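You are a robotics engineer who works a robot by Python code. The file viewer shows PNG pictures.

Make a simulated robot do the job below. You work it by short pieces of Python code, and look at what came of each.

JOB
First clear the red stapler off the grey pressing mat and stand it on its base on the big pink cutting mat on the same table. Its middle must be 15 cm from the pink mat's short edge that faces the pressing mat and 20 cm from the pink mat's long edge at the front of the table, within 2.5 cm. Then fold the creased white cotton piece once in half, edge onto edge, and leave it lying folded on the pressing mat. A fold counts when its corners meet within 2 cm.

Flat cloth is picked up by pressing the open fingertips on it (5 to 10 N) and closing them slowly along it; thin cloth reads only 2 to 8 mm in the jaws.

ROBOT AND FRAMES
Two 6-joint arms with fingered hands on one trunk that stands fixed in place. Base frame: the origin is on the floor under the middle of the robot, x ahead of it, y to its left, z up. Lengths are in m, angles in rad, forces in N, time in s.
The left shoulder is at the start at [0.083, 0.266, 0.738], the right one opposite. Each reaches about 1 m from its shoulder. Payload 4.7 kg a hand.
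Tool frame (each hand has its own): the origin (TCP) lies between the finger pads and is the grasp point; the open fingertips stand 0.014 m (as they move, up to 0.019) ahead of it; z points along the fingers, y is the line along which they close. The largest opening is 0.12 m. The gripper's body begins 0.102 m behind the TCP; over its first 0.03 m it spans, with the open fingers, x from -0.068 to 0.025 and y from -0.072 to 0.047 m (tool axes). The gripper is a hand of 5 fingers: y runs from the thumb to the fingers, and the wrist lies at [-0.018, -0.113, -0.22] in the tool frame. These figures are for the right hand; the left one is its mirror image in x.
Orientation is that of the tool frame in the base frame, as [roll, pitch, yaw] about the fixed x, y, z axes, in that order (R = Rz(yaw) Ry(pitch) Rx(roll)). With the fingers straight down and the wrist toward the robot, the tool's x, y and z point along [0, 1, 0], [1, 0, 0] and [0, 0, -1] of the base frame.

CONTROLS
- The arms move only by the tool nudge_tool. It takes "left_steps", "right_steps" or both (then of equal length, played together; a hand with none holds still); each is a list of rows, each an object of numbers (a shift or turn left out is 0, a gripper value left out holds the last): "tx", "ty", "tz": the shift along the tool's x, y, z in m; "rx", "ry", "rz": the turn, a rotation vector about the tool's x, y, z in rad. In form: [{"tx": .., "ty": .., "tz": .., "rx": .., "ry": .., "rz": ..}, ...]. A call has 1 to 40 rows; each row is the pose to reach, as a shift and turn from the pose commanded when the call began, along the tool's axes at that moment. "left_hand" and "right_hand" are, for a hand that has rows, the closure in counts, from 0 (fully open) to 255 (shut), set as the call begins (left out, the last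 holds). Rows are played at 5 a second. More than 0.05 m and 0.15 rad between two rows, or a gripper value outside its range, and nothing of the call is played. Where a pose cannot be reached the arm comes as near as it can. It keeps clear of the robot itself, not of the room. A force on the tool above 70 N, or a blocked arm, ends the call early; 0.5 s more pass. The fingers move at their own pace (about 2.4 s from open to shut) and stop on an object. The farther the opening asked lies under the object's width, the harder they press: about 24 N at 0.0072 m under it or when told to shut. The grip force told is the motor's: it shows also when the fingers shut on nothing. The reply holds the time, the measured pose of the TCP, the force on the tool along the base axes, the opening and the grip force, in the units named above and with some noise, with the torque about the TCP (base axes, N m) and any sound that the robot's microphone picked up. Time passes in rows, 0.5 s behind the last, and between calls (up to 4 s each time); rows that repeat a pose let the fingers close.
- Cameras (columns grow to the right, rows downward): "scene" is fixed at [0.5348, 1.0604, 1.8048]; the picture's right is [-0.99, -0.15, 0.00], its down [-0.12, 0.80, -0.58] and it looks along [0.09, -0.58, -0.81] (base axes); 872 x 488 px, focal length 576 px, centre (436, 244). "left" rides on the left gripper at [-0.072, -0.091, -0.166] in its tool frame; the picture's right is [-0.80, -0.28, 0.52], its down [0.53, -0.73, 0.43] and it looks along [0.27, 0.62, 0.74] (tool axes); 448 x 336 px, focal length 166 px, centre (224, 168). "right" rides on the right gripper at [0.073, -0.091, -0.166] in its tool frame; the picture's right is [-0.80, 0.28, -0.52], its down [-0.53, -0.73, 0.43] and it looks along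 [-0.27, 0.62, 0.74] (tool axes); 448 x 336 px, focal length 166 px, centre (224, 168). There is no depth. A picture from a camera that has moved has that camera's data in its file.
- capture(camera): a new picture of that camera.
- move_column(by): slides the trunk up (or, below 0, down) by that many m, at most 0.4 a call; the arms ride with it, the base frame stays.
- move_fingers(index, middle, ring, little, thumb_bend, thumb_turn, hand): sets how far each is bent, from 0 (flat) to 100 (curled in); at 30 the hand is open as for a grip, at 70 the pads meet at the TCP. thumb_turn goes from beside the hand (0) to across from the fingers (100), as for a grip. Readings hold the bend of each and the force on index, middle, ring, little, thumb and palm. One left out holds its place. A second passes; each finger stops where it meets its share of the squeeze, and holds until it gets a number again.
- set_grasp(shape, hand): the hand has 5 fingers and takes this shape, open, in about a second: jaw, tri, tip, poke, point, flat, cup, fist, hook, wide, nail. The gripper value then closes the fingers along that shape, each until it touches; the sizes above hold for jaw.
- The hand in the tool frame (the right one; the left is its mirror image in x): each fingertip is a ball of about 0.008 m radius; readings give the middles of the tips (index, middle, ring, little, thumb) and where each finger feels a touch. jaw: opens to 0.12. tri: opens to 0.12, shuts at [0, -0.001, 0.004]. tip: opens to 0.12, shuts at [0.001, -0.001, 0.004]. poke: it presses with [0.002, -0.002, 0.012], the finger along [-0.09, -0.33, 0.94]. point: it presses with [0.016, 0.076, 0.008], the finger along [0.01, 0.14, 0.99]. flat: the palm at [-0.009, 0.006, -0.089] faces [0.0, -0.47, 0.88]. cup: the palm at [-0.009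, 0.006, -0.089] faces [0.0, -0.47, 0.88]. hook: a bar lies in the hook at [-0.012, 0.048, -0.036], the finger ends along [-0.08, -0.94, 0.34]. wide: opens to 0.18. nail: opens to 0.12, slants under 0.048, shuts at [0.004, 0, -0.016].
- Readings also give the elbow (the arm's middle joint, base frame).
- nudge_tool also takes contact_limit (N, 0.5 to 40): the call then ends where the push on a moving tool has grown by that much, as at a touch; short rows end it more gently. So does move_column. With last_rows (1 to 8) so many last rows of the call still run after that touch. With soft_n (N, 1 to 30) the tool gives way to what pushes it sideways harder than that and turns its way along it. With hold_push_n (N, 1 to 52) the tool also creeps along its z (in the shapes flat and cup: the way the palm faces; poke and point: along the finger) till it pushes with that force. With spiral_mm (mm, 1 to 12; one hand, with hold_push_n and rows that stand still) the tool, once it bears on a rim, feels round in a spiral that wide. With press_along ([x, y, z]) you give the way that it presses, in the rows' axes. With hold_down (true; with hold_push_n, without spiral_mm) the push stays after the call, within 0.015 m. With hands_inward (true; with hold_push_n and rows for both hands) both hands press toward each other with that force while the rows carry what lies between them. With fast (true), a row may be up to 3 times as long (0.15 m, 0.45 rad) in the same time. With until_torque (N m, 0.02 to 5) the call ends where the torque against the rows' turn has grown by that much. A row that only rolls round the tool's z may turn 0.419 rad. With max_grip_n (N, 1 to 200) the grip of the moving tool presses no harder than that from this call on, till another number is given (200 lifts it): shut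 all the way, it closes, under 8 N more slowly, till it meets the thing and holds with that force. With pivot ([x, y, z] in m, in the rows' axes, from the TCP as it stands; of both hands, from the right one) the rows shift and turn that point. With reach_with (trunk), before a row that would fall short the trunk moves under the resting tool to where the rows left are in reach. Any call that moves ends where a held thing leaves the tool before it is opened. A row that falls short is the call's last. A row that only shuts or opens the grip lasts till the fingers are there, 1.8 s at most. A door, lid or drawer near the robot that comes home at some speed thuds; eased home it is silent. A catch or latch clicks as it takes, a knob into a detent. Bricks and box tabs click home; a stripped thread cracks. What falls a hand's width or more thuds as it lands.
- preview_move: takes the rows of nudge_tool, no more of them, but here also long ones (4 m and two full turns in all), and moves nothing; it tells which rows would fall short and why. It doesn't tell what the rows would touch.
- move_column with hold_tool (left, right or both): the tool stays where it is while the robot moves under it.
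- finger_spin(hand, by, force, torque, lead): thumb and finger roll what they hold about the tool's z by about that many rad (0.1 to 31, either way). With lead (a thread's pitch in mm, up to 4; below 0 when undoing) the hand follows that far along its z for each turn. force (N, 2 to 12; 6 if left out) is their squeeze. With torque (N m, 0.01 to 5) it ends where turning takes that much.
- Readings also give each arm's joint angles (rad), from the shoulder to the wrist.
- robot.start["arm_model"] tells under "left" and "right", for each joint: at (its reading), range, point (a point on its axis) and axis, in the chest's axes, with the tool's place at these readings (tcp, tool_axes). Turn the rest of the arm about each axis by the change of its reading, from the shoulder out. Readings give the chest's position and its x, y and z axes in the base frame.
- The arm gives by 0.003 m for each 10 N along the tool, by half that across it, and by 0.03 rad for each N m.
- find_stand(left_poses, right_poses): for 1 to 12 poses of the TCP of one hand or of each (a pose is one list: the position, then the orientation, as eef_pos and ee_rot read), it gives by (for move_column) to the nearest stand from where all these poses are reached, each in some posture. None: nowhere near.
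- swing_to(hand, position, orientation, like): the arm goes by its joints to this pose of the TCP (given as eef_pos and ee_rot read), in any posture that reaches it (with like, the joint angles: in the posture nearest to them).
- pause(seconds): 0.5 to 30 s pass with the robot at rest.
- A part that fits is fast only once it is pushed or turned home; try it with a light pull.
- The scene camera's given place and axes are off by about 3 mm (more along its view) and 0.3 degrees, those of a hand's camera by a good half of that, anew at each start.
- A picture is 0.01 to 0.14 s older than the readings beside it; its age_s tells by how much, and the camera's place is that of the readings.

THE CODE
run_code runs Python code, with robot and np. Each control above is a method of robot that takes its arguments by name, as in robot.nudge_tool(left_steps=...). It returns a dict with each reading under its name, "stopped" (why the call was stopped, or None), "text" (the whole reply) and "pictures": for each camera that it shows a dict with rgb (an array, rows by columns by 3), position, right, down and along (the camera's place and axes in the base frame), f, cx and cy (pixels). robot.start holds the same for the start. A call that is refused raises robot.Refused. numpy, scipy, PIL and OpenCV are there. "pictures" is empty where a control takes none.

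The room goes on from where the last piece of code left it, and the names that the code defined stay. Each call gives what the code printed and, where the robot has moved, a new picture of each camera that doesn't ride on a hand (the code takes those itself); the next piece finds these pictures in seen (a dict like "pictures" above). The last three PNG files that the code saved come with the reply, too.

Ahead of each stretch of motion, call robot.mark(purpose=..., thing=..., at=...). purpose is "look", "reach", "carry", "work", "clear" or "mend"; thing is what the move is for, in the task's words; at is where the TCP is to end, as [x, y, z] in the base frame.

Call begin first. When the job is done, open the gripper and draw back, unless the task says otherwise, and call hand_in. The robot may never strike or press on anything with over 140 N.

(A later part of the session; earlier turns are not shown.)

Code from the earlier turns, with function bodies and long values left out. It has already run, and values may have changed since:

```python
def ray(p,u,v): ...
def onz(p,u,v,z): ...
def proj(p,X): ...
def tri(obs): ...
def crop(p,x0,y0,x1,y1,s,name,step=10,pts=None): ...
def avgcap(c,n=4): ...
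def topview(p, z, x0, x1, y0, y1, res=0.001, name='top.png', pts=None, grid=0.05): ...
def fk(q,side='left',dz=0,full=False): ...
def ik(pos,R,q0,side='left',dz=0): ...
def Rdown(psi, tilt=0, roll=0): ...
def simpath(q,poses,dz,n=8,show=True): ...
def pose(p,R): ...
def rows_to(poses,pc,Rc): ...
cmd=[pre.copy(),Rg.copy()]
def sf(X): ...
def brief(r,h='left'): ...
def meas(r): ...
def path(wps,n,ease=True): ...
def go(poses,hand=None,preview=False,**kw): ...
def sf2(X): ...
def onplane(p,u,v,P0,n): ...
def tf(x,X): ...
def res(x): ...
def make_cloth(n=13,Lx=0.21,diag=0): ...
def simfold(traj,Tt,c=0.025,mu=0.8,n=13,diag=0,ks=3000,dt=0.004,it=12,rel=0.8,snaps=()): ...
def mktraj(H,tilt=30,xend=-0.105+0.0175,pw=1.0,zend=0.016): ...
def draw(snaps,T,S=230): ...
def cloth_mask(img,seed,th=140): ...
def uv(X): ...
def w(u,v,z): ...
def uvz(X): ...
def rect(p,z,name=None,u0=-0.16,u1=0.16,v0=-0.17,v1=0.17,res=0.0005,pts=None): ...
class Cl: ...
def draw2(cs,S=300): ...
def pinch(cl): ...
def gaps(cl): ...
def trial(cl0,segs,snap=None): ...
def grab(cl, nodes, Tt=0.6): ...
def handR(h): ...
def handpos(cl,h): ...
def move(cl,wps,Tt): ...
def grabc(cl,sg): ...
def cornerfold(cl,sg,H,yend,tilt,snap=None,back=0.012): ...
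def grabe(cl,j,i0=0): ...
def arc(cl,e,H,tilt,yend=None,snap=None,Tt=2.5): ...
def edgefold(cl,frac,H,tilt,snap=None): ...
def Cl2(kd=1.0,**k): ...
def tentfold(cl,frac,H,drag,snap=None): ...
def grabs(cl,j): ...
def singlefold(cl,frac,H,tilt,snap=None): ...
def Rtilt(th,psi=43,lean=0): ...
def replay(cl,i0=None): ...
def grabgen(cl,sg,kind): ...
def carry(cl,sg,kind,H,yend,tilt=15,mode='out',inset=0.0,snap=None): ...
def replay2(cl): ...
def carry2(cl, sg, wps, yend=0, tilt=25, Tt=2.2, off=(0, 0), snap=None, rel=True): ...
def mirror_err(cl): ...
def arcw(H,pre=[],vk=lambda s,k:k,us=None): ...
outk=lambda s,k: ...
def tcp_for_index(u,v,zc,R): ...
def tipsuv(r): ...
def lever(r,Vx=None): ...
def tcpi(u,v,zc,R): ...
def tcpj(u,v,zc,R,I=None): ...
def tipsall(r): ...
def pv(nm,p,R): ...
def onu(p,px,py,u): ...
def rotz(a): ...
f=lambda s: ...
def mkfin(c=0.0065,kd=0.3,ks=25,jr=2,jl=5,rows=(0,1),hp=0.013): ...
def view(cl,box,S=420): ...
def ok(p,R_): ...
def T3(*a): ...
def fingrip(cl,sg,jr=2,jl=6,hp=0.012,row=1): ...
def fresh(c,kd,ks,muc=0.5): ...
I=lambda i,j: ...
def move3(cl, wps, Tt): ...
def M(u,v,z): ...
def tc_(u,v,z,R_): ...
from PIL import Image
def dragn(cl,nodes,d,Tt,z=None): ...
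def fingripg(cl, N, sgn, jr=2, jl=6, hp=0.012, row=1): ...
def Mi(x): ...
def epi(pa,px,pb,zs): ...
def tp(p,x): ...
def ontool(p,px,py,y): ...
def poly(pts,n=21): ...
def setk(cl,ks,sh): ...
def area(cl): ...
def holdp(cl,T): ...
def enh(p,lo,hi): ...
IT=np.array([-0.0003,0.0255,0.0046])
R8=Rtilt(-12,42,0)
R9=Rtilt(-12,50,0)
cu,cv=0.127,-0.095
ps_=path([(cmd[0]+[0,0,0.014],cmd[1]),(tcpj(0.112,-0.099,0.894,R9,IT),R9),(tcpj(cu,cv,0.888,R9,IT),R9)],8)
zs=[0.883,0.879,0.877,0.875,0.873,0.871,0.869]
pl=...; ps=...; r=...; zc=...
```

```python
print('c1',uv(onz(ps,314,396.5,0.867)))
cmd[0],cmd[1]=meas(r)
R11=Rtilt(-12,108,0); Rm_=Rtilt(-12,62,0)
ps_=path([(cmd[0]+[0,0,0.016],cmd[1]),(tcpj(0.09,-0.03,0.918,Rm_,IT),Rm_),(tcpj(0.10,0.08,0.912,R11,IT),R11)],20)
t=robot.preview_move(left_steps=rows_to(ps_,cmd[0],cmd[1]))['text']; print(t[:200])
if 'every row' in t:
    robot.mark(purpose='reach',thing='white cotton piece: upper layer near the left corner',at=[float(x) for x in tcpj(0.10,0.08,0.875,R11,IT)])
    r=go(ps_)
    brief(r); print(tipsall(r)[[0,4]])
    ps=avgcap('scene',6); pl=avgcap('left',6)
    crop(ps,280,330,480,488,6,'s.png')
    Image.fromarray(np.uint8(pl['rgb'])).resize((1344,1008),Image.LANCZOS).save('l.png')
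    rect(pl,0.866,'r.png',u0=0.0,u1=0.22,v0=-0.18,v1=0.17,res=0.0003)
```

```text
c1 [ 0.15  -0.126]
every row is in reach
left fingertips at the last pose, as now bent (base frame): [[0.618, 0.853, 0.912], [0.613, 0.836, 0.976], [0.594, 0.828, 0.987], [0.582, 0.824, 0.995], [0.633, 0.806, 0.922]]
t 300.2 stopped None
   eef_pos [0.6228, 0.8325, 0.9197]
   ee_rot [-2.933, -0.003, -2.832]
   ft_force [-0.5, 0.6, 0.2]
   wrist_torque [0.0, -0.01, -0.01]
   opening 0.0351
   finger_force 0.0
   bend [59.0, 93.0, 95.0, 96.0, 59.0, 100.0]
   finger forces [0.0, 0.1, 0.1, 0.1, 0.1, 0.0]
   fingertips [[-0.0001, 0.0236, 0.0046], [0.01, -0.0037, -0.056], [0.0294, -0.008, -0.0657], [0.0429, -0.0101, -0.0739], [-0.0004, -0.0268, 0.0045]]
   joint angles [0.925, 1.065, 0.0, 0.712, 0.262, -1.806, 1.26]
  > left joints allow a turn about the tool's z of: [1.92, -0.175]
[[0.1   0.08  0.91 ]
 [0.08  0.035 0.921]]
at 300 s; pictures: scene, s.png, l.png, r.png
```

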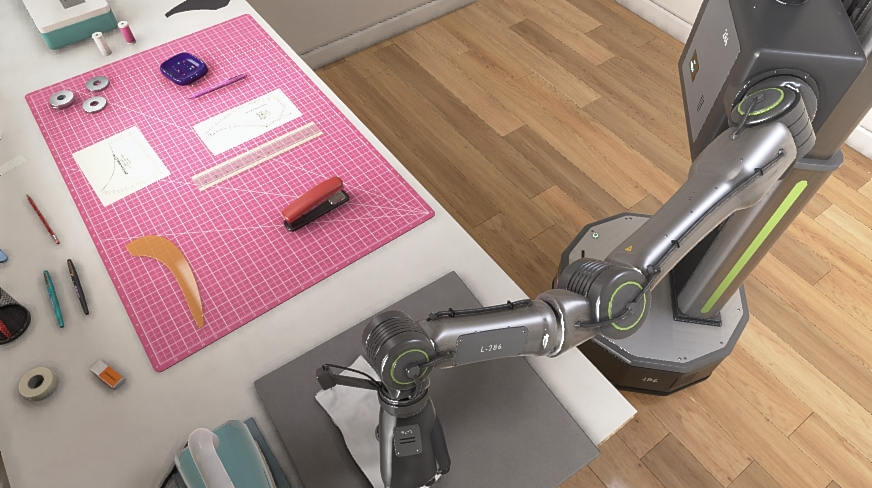

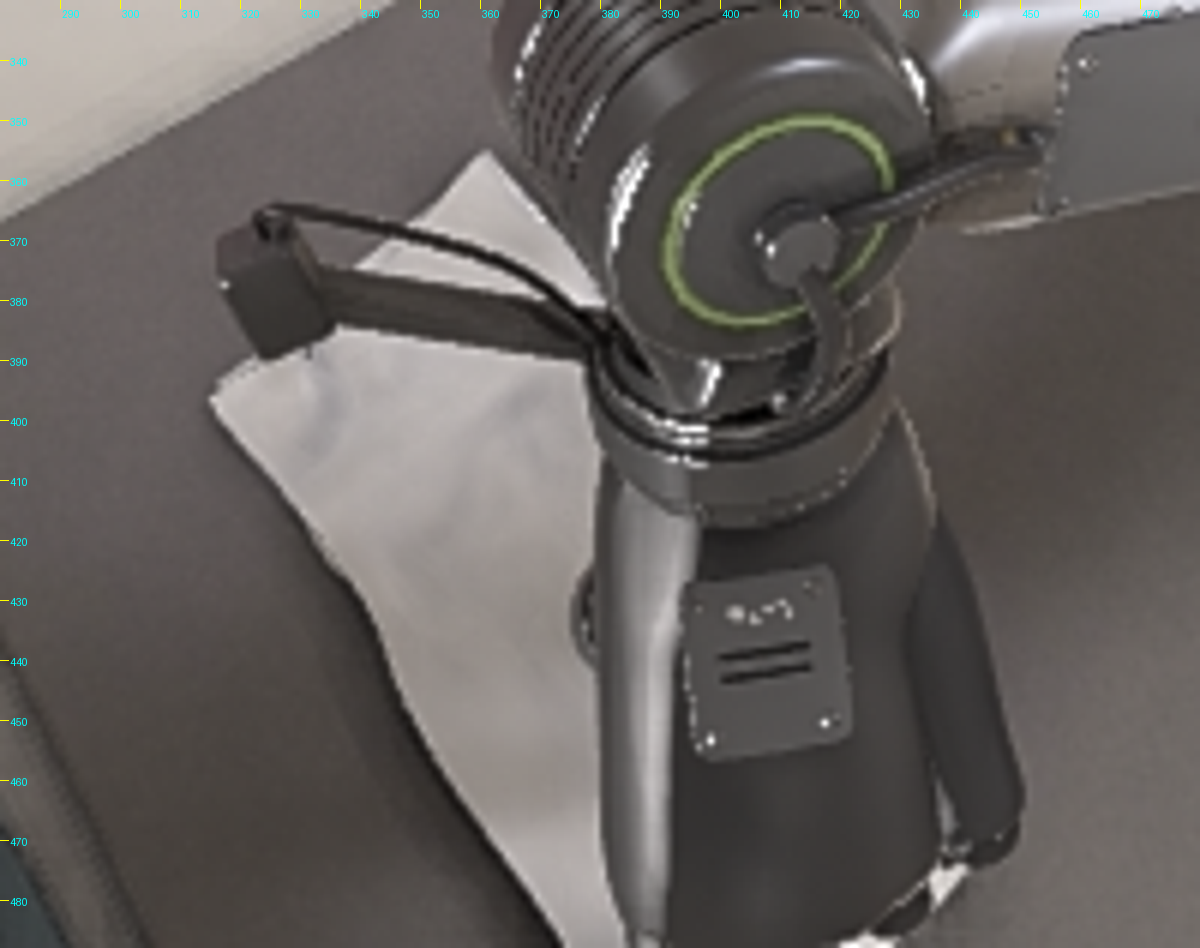

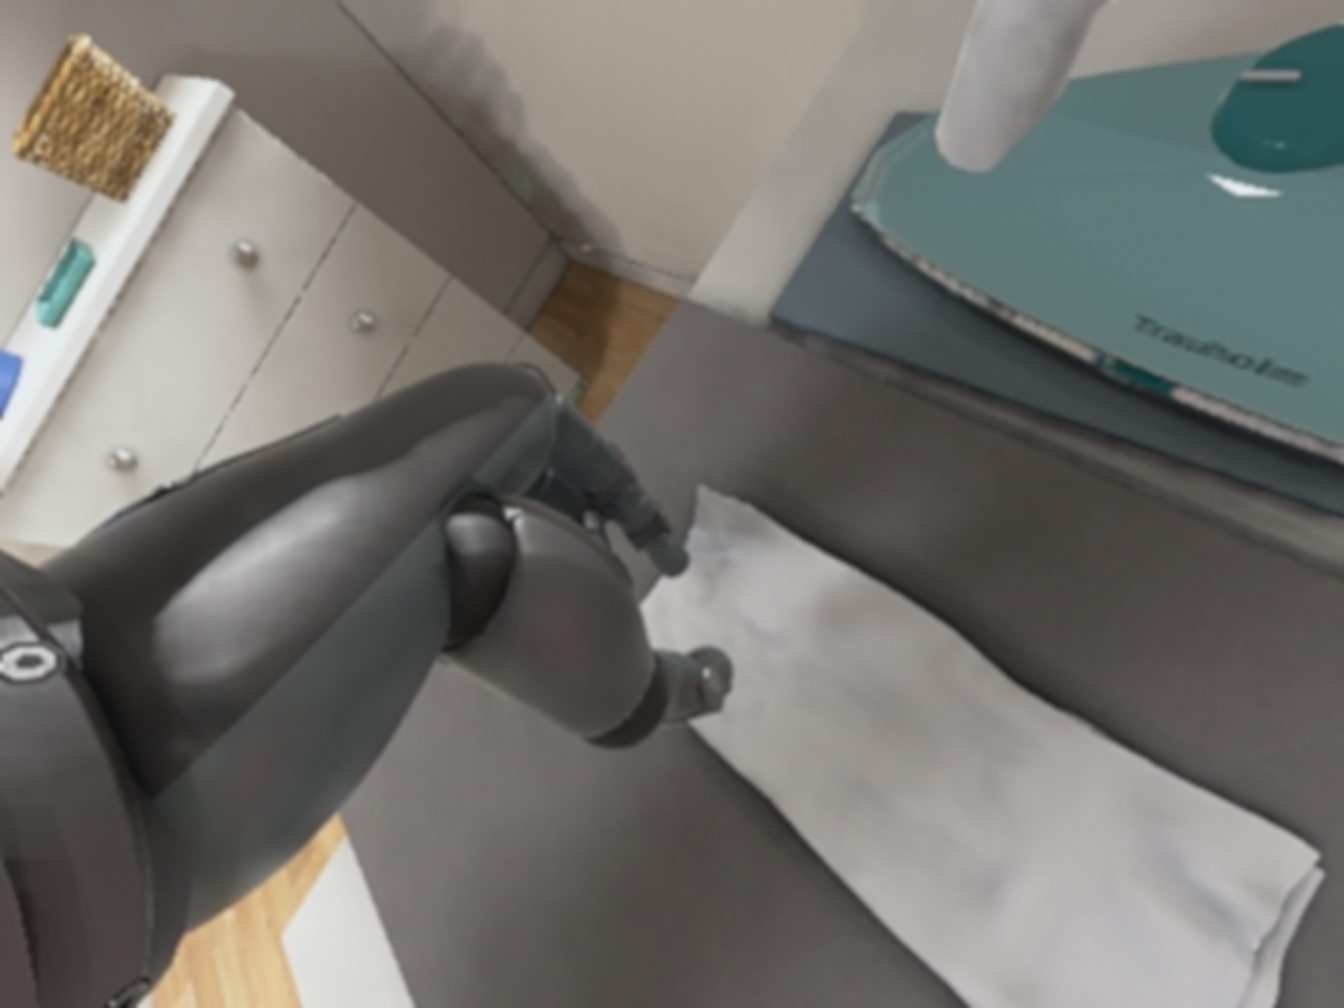

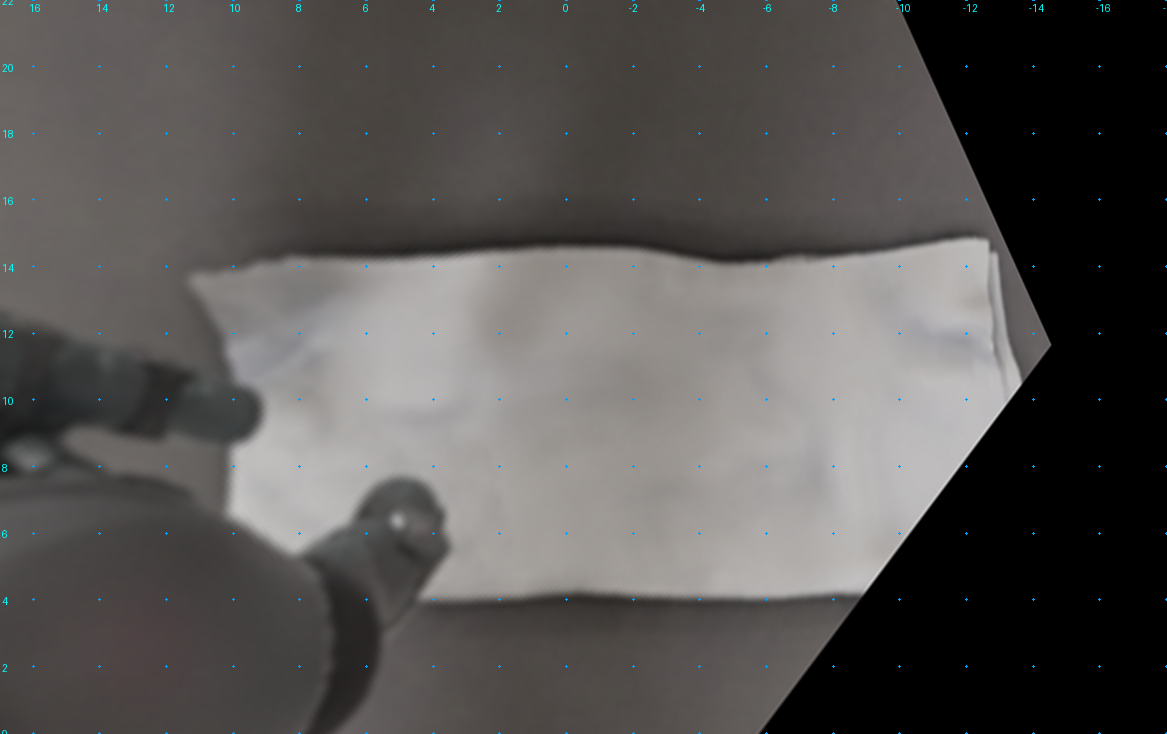

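```python
pl=avgcap('left',12); pl_e=pl; ps=avgcap('scene',8)
crop(enh(pl,70,200),210,148,290,218,14,'l.png',pts=[proj(pl,w(0.132,0.104,0.865))])
crop(enh(pl,70,210),390,265,448,336,14,'l2.png')
for z in (0.864,0.87,0.876,0.882): print(z,uv(onz(pl,233.3,161.5,z)))
print('c1',T3((ps,314.5,396.5),(pl,440.3,285)),'c2',T3((ps,315.8,394),(pl,441.3,291)))
```

```text
0.864 [0.138 0.115]
0.87 [0.137 0.111]
0.876 [0.137 0.107]
0.882 [0.137 0.104]
c1 (array([ 0.149, -0.133,  0.849]), array([[-0.1, -0.2],
       [-0.6, -0.4]])) c2 (array([ 0.145, -0.137,  0.847]), array([[-0.1, -0.2],
       [-0.5, -0.3]]))
at 300 s; pictures: l.png, l2.png
```

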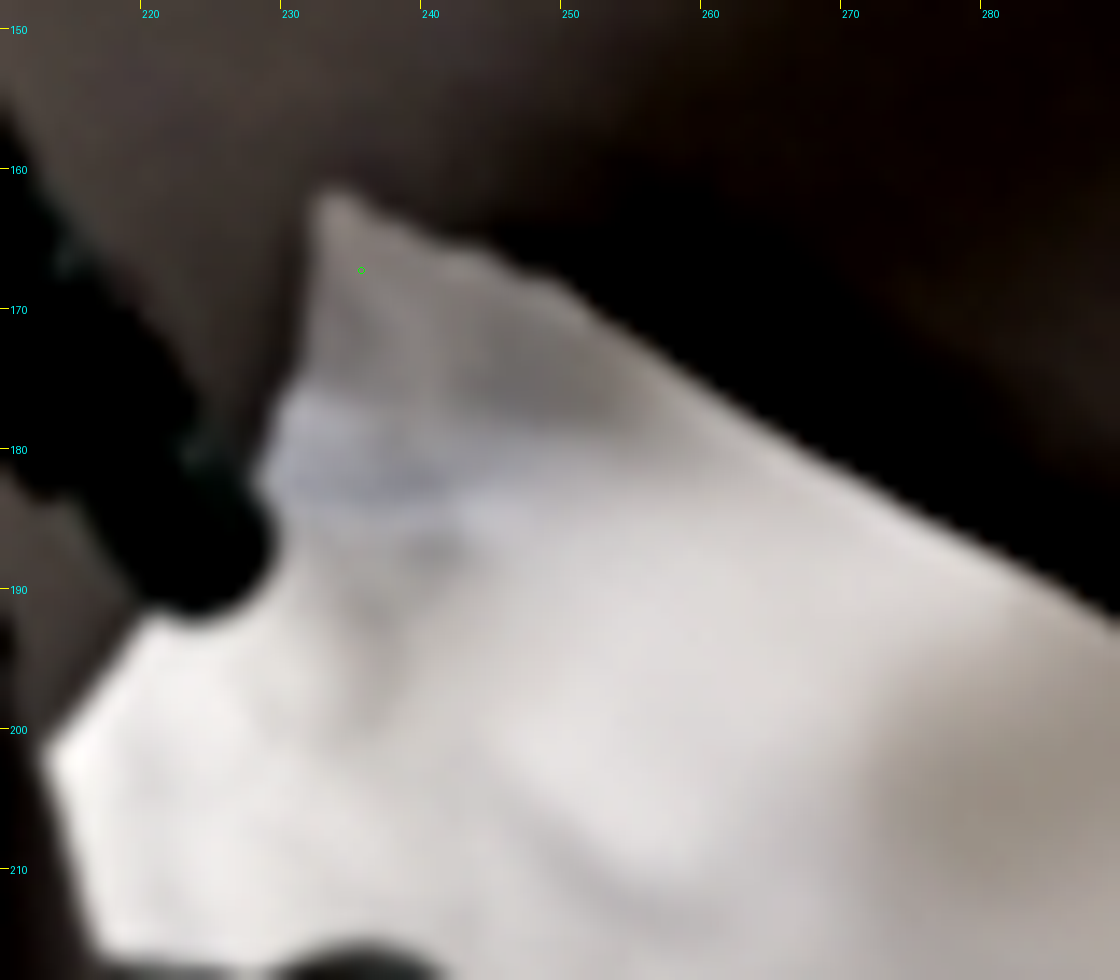

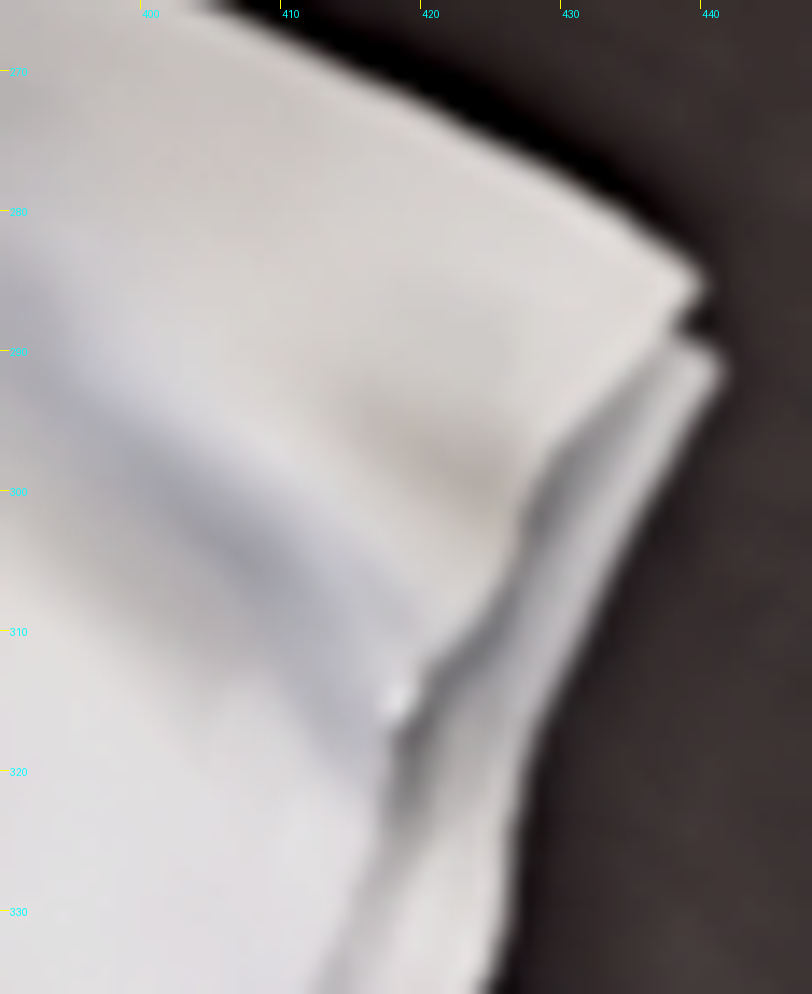

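```python
R12=Rtilt(-10,62,-42); Rm_=Rtilt(-11,85,-20)
ps_=path([(tc_(0.075,0.125,0.935,Rm_),Rm_),(tc_(0.075,0.195,0.93,R12),R12)],14)
pc=ps_[-1][0]+R12@np.array([-0.072,-0.091,-0.166]); print('cam',uvz(pc))
t=robot.preview_move(left_steps=rows_to(ps_,cmd[0],cmd[1]))['text']; print(t[:200])
if 'every row' in t:
    robot.mark(purpose='look',thing='white cotton piece: left corners',at=[float(x) for x in ps_[-1][0]])
    r=go(ps_)
    brief(r); print(tipsall(r)[[0,4]])
    ps=avgcap('scene',6); pl=avgcap('left',12); pl_f=pl
    crop(ps,280,330,480,488,6,'s.png')
    Image.fromarray(np.uint8(pl['rgb'])).resize((1344,1008),Image.LANCZOS).save('l.png')
    q=proj(pl,w(0.132,0.104,0.865)); x0,y0=int(q[0])-35,int(q[1])-25
    crop(enh(pl,60,215),x0,y0,x0+80,y0+90,12,'l2.png',pts=[q]+[proj(pl,onz(pl_e,233.3,161.5,z)) for z in (0.864,0.874,0.884,0.894)])
```

```text
cam [-0.     0.235  1.118]
every row is in reach
left fingertips at the last pose, as now bent (base frame): [[0.531, 0.945, 0.925], [0.48, 0.949, 0.967], [0.458, 0.954, 0.962], [0.444, 0.959, 0.96], [0.508, 0.9, 0.934]]
t 303.6 stopped None
   eef_pos [0.518, 0.9262, 0.931]
   ee_rot [-2.905, 0.72, 2.804]
   ft_force [-0.5, 0.4, 0.1]
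   wrist_torque [-0.04, 0.02, 0.02]
   opening 0.0351
   finger_force 0.0
   bend [59.0, 93.0, 95.0, 96.0, 59.0, 100.0]
   finger forces [0.0, 0.1, 0.0, 0.0, 0.0, 0.0]
   fingertips [[-0.0001, 0.0236, 0.0046], [0.01, -0.0037, -0.056], [0.0294, -0.008, -0.0657], [0.0434, -0.0102, -0.0733], [-0.0004, -0.0268, 0.0045]]
   joint angles [-0.016, 1.532, 0.0, 0.894, 1.984, -0.819, 0.525]
  > left joints allow a turn about the tool's z of: [0.698, -1.047]
[[0.101 0.204 0.924]
 [0.054 0.188 0.933]]
at 304 s; pictures: scene, s.png, l.png, l2.png
```

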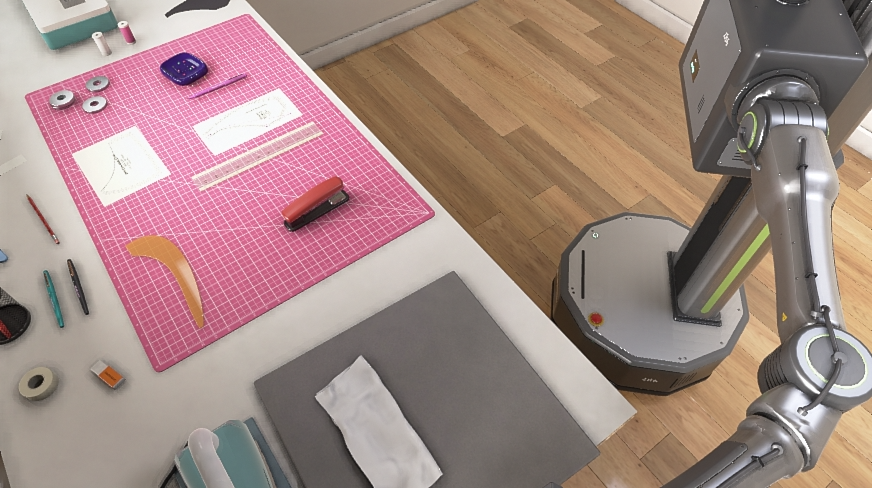

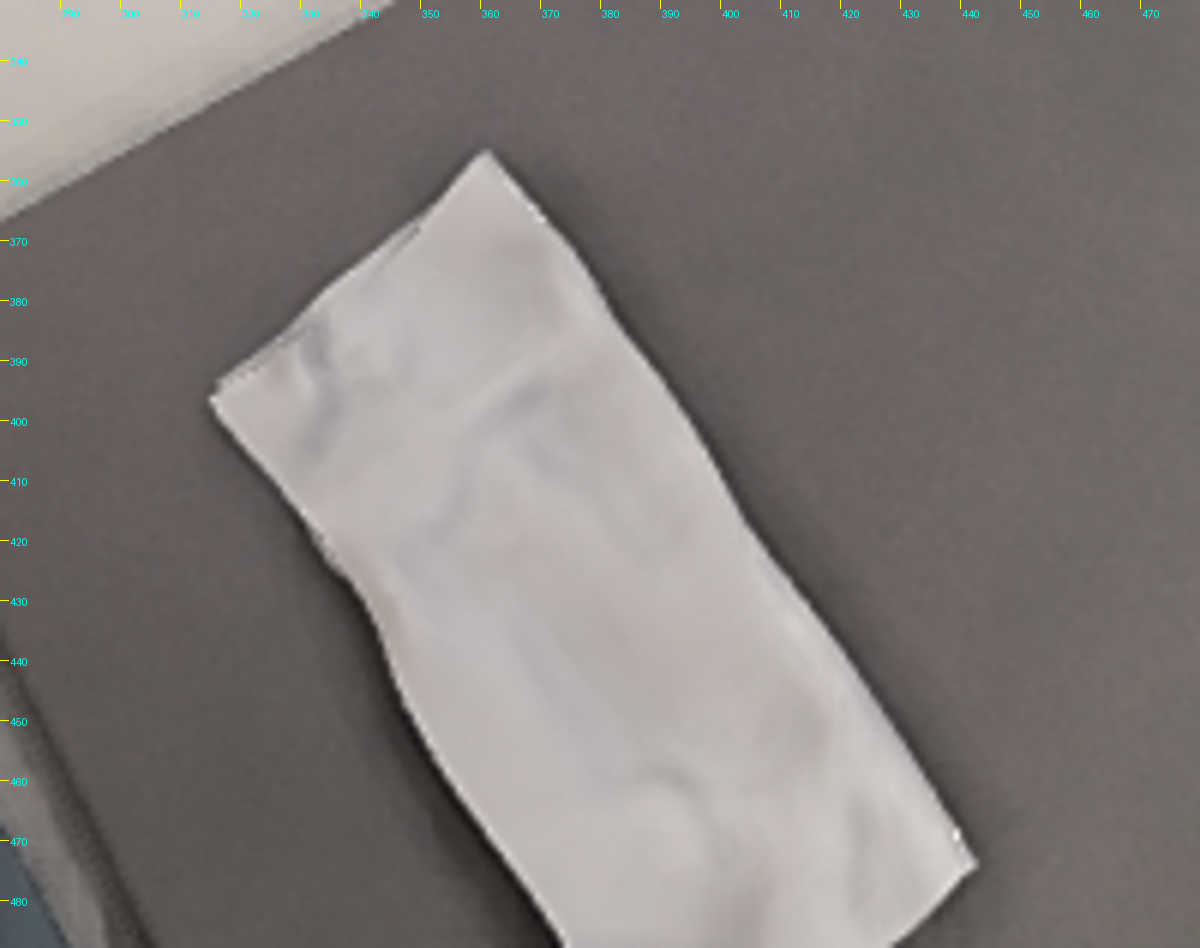

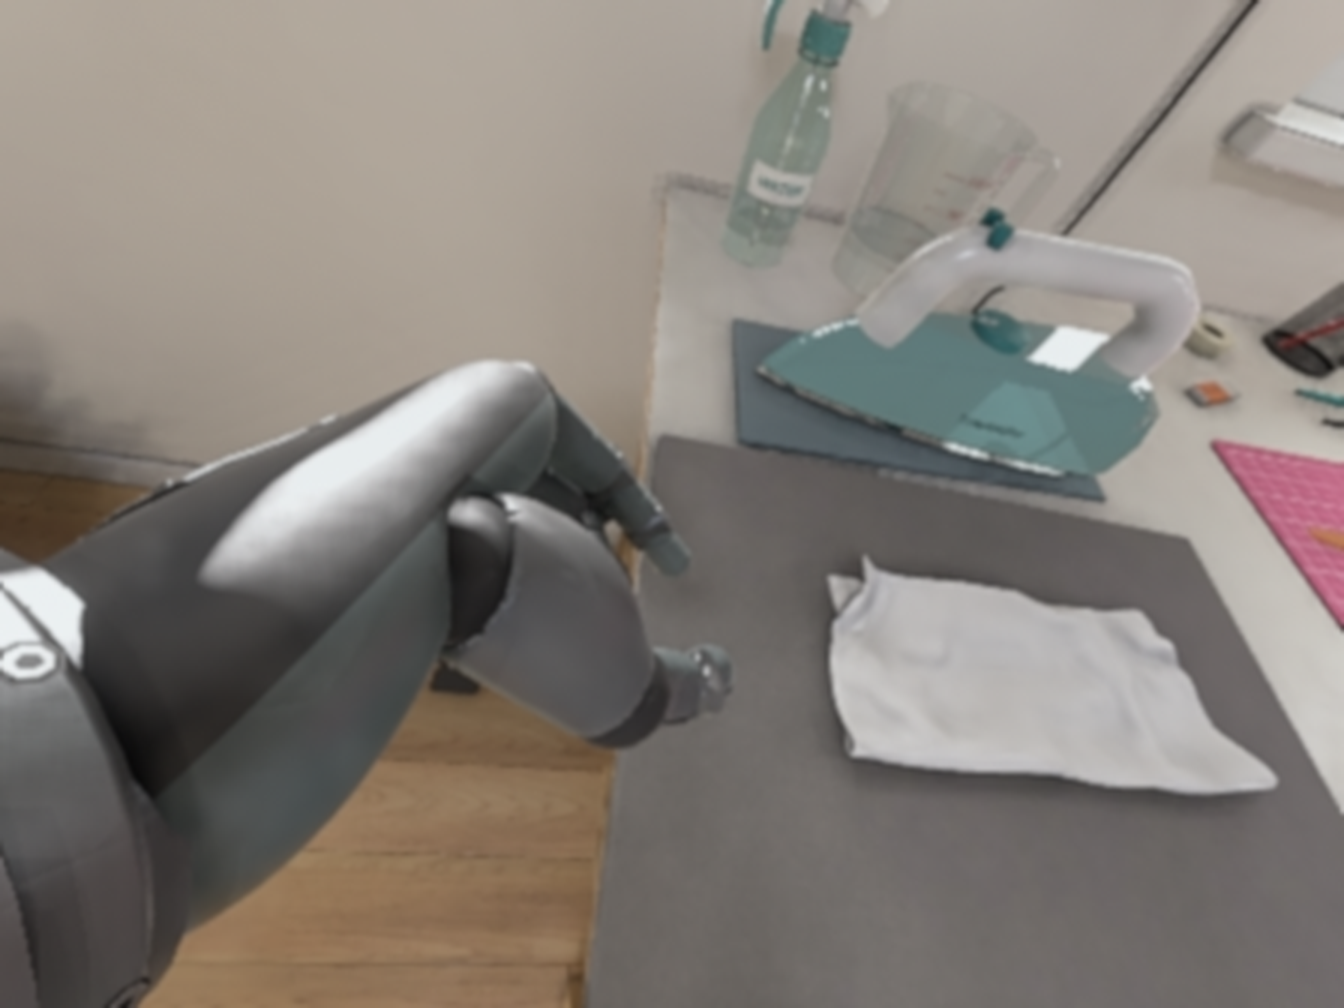

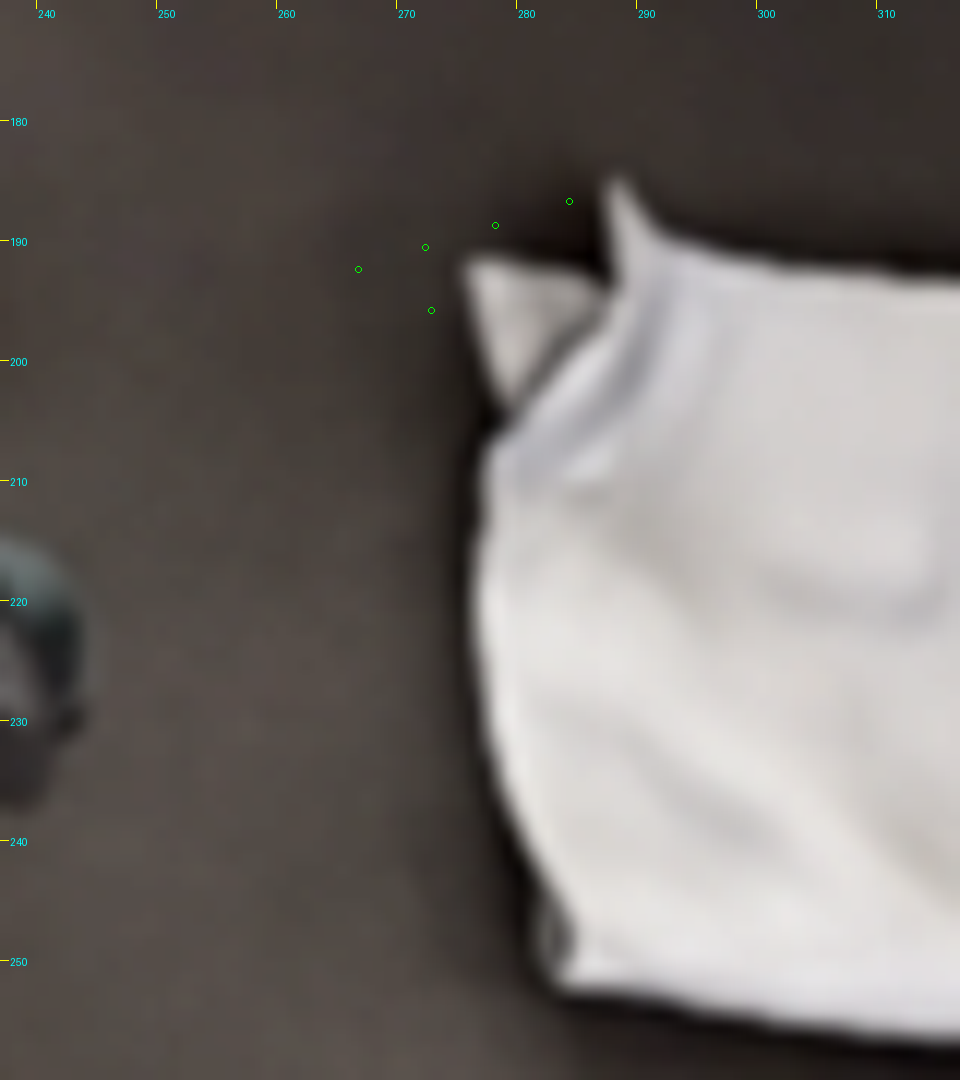

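```python
c3=T3((pl_e,233.3,161.3),(pl_f,288.3,184.3)); print('c3',c3)
for z in (0.864,0.868): print('c4',uv(onz(pl_f,275.5,191.2,z)))
# trace both hems of the upper corner by matching the outlines of the two views
def match(pe,pxs,poly_f):
    poly_f=np.array(poly_f,float); t=np.linspace(0,len(poly_f)-1,300); Q=np.c_[np.interp(t,range(len(poly_f)),poly_f[:,0]),np.interp(t,range(len(poly_f)),poly_f[:,1])]
    for px in pxs:
        zs=np.linspace(0.86,0.91,101); X=np.array([onz(pe,*px,z) for z in zs]); q=proj(pl_f,X)
        d=np.linalg.norm(q[:,None]-Q[None],axis=2).min(1); i=d.argmin(); print(px,np.round(uvz(X[i]),3),round(d[i],1))
print('left hem'); match(pl_e,[(232.3,168),(231.3,175),(228,182),(220,193),(213.5,201)],[(288.3,184.3),(287.7,188),(288.5,193),(286,197.5),(281,203),(277.5,207),(276.5,220),(278,233),(283.5,244)])
print('near hem'); match(pl_e,[(238,163.5),(244,165.5),(250,168),(260,175),(272,183),(288,192)],[(288.3,184.3),(292,189),(300,191.5),(316,192.7),(335,196)])
Image.fromarray(np.hstack([rect(pl_e,0.866,None,u0=0.02,u1=0.18,v0=0.0,v1=0.14,res=0.00025),rect(pl_f,0.866,None,u0=0.02,u1=0.18,v0=0.0,v1=0.14,res=0.00025)])).save('r.png')
```

```text
c3 (array([0.138, 0.093, 0.901]), array([[ 0. , -0.6],
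       [ 0.2,  0.5]]))
c4 [0.143 0.098]
c4 [0.14 0.1 ]
left hem
(232.3, 168) [0.129 0.092 0.895] 0.1
(231.3, 175) [0.119 0.094 0.881] 0.1
(228, 182) [0.106 0.1   0.866] 0.2
(220, 193) [0.083 0.102 0.864] 0.1
(213.5, 201) [0.067 0.102 0.866] 0.1
near hem
(238, 163.5) [0.138 0.088 0.896] 0.1
(244, 165.5) [0.141 0.082 0.889] 0.1
(250, 168) [0.143 0.075 0.882] 0.1
(260, 175) [0.142 0.059 0.878] 0.0
(272, 183) [0.142 0.038 0.882] 0.1
(288, 192) [0.143 0.016 0.88 ] 0.1
at 304 s; pictures: r.png
```

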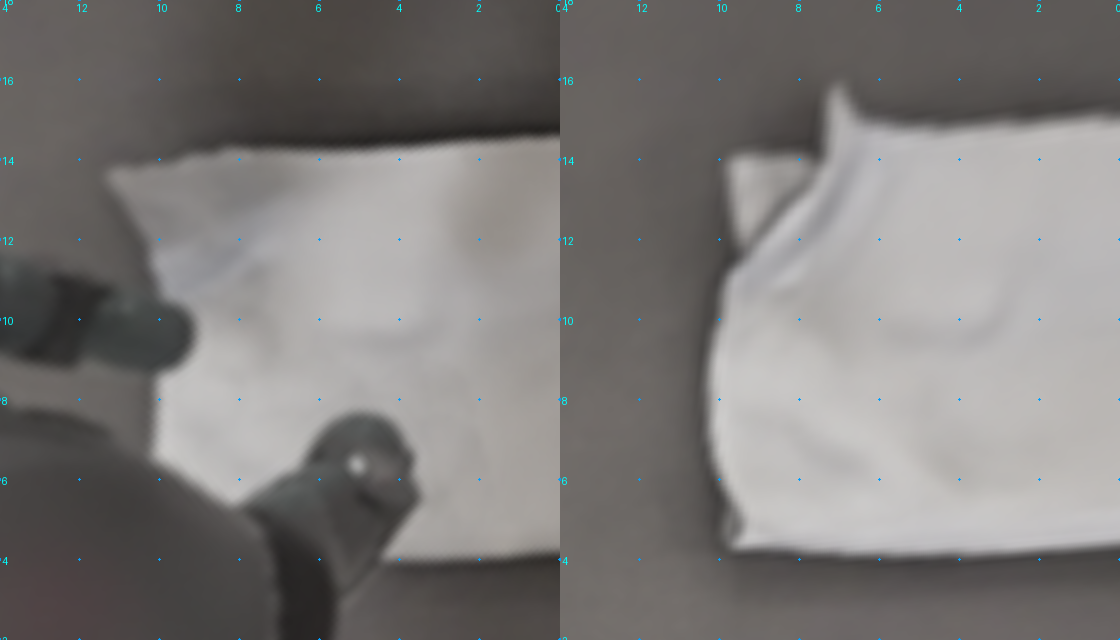

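```python
R13=Rtilt(-10,62,-4); Rm_=Rtilt(-10,62,-22); IT=np.array([-0.0002,0.0245,0.0046])
print(ok(tcpj(0.142,0.089,0.872,R13,IT),R13))
ps_=path([(tcpj(0.10,0.12,0.935,Rm_,IT),Rm_),(tcpj(0.108,0.078,0.918,R13,IT),R13),(tcpj(0.120,0.079,0.901,R13,IT),R13)],13)
t=robot.preview_move(left_steps=rows_to(ps_,cmd[0],cmd[1]))['text']; print(t[:200])
if 'every row' in t:
    robot.mark(purpose='reach',thing='white cotton piece: curled upper left corner',at=[float(x) for x in ps_[-1][0]])
    r=go(ps_)
    robot.mark(purpose='work',thing='white cotton piece: press the curled corner flat',at=[float(x) for x in tcpj(0.139,0.089,0.873,R13,IT)])
    pts=[(0.125,0.082,0.896),(0.130,0.085,0.891),(0.134,0.087,0.886),(0.137,0.088,0.881),(0.138,0.089,0.878),(0.139,0.089,0.876),(0.139,0.089,0.874),(0.139,0.089,0.872),(0.139,0.089,0.870),(0.139,0.089,0.868)]
    r=go([(tcpj(*p_,R13,IT),R13) for p_ in pts],contact_limit=4)
    brief(r); print(tipsall(r)[[0,4]])
    pl=avgcap('left',8); ps=avgcap('scene',4)
    crop(pl,190,150,290,250,10,'l.png')
    rect(pl,0.866,'r.png',u0=0.0,u1=0.22,v0=-0.18,v1=0.17,res=0.0003)
```

```text
OK 
every row is in reach
left fingertips at the last pose, as now bent (base frame): [[0.633, 0.867, 0.9], [0.612, 0.859, 0.964], [0.593, 0.866, 0.973], [0.58, 0.872, 0.979], [0.609, 0.823, 0.909]]
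t 310.4 stopped stopped in row 10 (left hand): the force on the tool changed by as much as was asked; the commanded pose now lies on the row's line, as far along as the tool got
   eef_pos [0.629, 0.8674, 0.881]
   ee_rot [-2.967, 0.07, 2.657]
   ft_force [-0.7, -0.3, 4.4]
   wrist_torque [0.06, -0.02, -0.01]
   opening 0.0308
   finger_force 0.0
   bend [59.0, 93.0, 95.0, 96.0, 59.0, 100.0]
   finger forces [0.1, 0.0, 0.1, 0.0, 0.1, 0.1]
   fingertips [[-0.0009, 0.0243, 0.0049], [0.01, -0.0037, -0.056], [0.0294, -0.008, -0.0657], [0.0434, -0.0102, -0.0733], [-0.0004, -0.0268, 0.0045]]
   joint angles [0.747, 1.152, 0.0, 0.73, 0.66, -1.382, 0.543]
  > left joints allow a turn about the tool's z of: [0.698, -0.524]
  > stopped in row 10 (left hand): the force on the tool changed by as much as was asked; the commanded pose now lies on the row's line, as far along as the tool got
[[0.141 0.087 0.872]
 [0.094 0.072 0.881]]
at 310 s; pictures: scene, l.png, r.png
```

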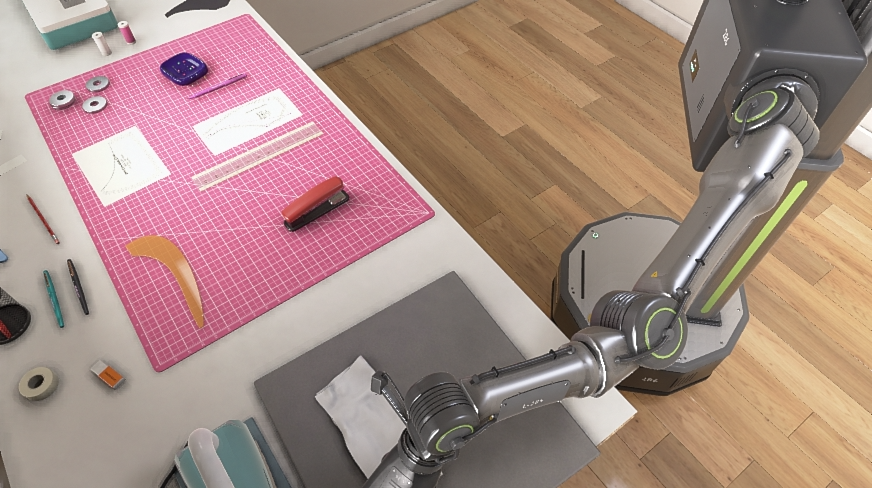

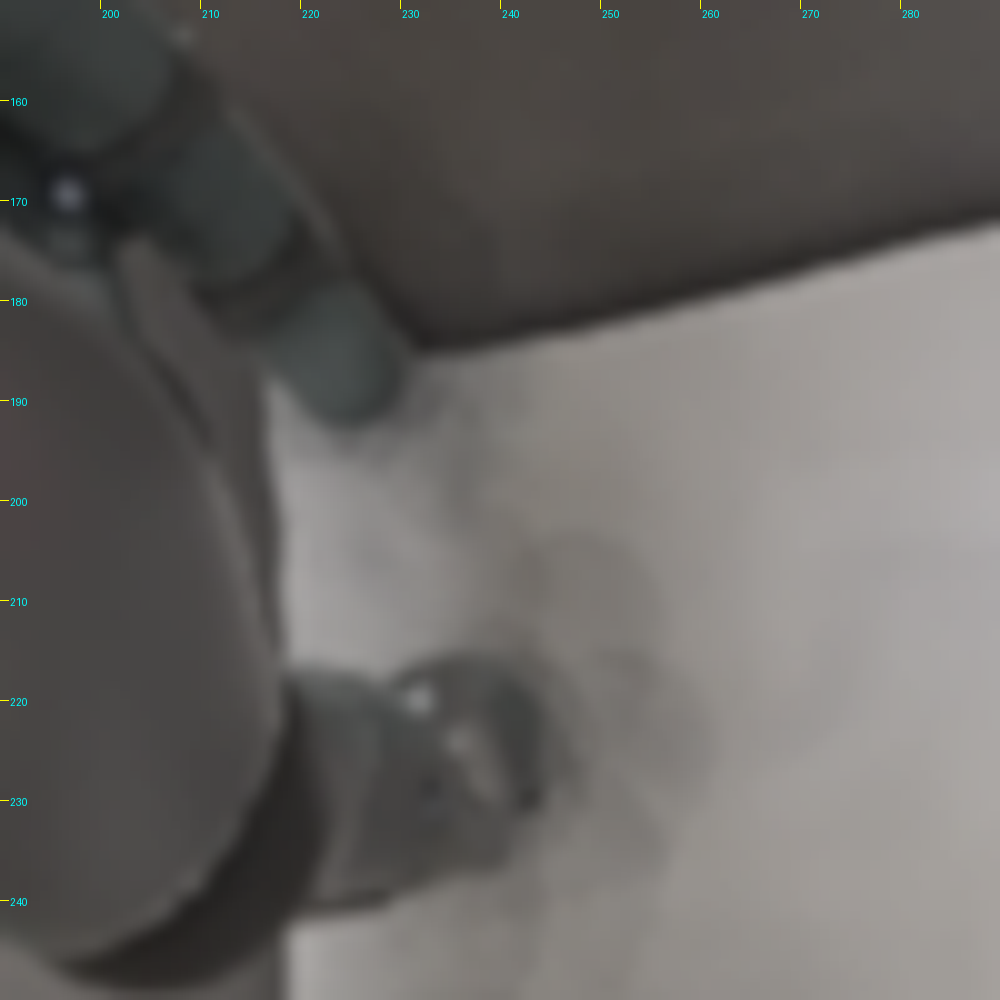

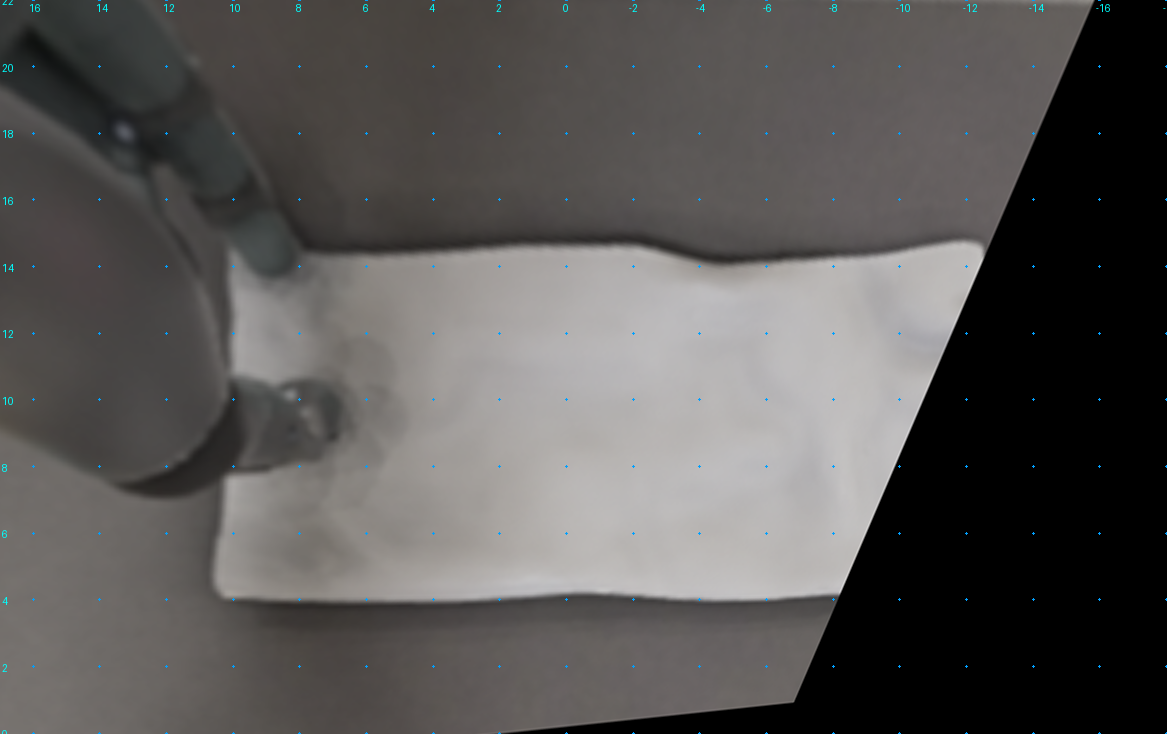

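```python
r=robot.pause(seconds=2); print(r['left_ft_force'])
cmd[0],cmd[1]=meas(r)
R14=Rtilt(-10,62,-30)
ps_=path([(cmd[0]+[0,0,0.012],cmd[1]),(tcpj(0.132,0.112,0.915,Rtilt(-10,62,-10),IT),Rtilt(-10,62,-10)),(tcpj(0.115,0.165,0.925,R14,IT),R14)],14)
t=robot.preview_move(left_steps=rows_to(ps_,cmd[0],cmd[1]))['text']; print(t[:200])
if 'every row' in t:
    robot.mark(purpose='clear',thing='white cotton piece: left corners',at=[float(x) for x in ps_[-1][0]])
    r=go(ps_)
    print(tipsall(r)[[0,4]])
    ps=avgcap('scene',6); pl=avgcap('left',12); pl_g=pl
    Image.fromarray(np.uint8(pl['rgb'])).resize((1344,1008),Image.LANCZOS).save('l.png')
    q=proj(pl,w(0.141,0.099,0.866)); x0,y0=int(q[0])-30,int(q[1])-25
    crop(enh(pl,60,215),x0,y0,x0+80,y0+90,12,'l2.png',pts=[q,proj(pl,w(0.138,0.093,0.901)),proj(pl,w(0.154,0.099,0.867))])
```

```text
[0.1, -1.4, 2.6]
every row is in reach
left fingertips at the last pose, as now bent (base frame): [[0.568, 0.928, 0.925], [0.524, 0.927, 0.977], [0.503, 0.933, 0.976], [0.489, 0.938, 0.976], [0.544, 0.881, 0.934]]
[[0.114 0.164 0.924]
 [0.067 0.147 0.934]]
at 316 s; pictures: scene, l.png, l2.png
```

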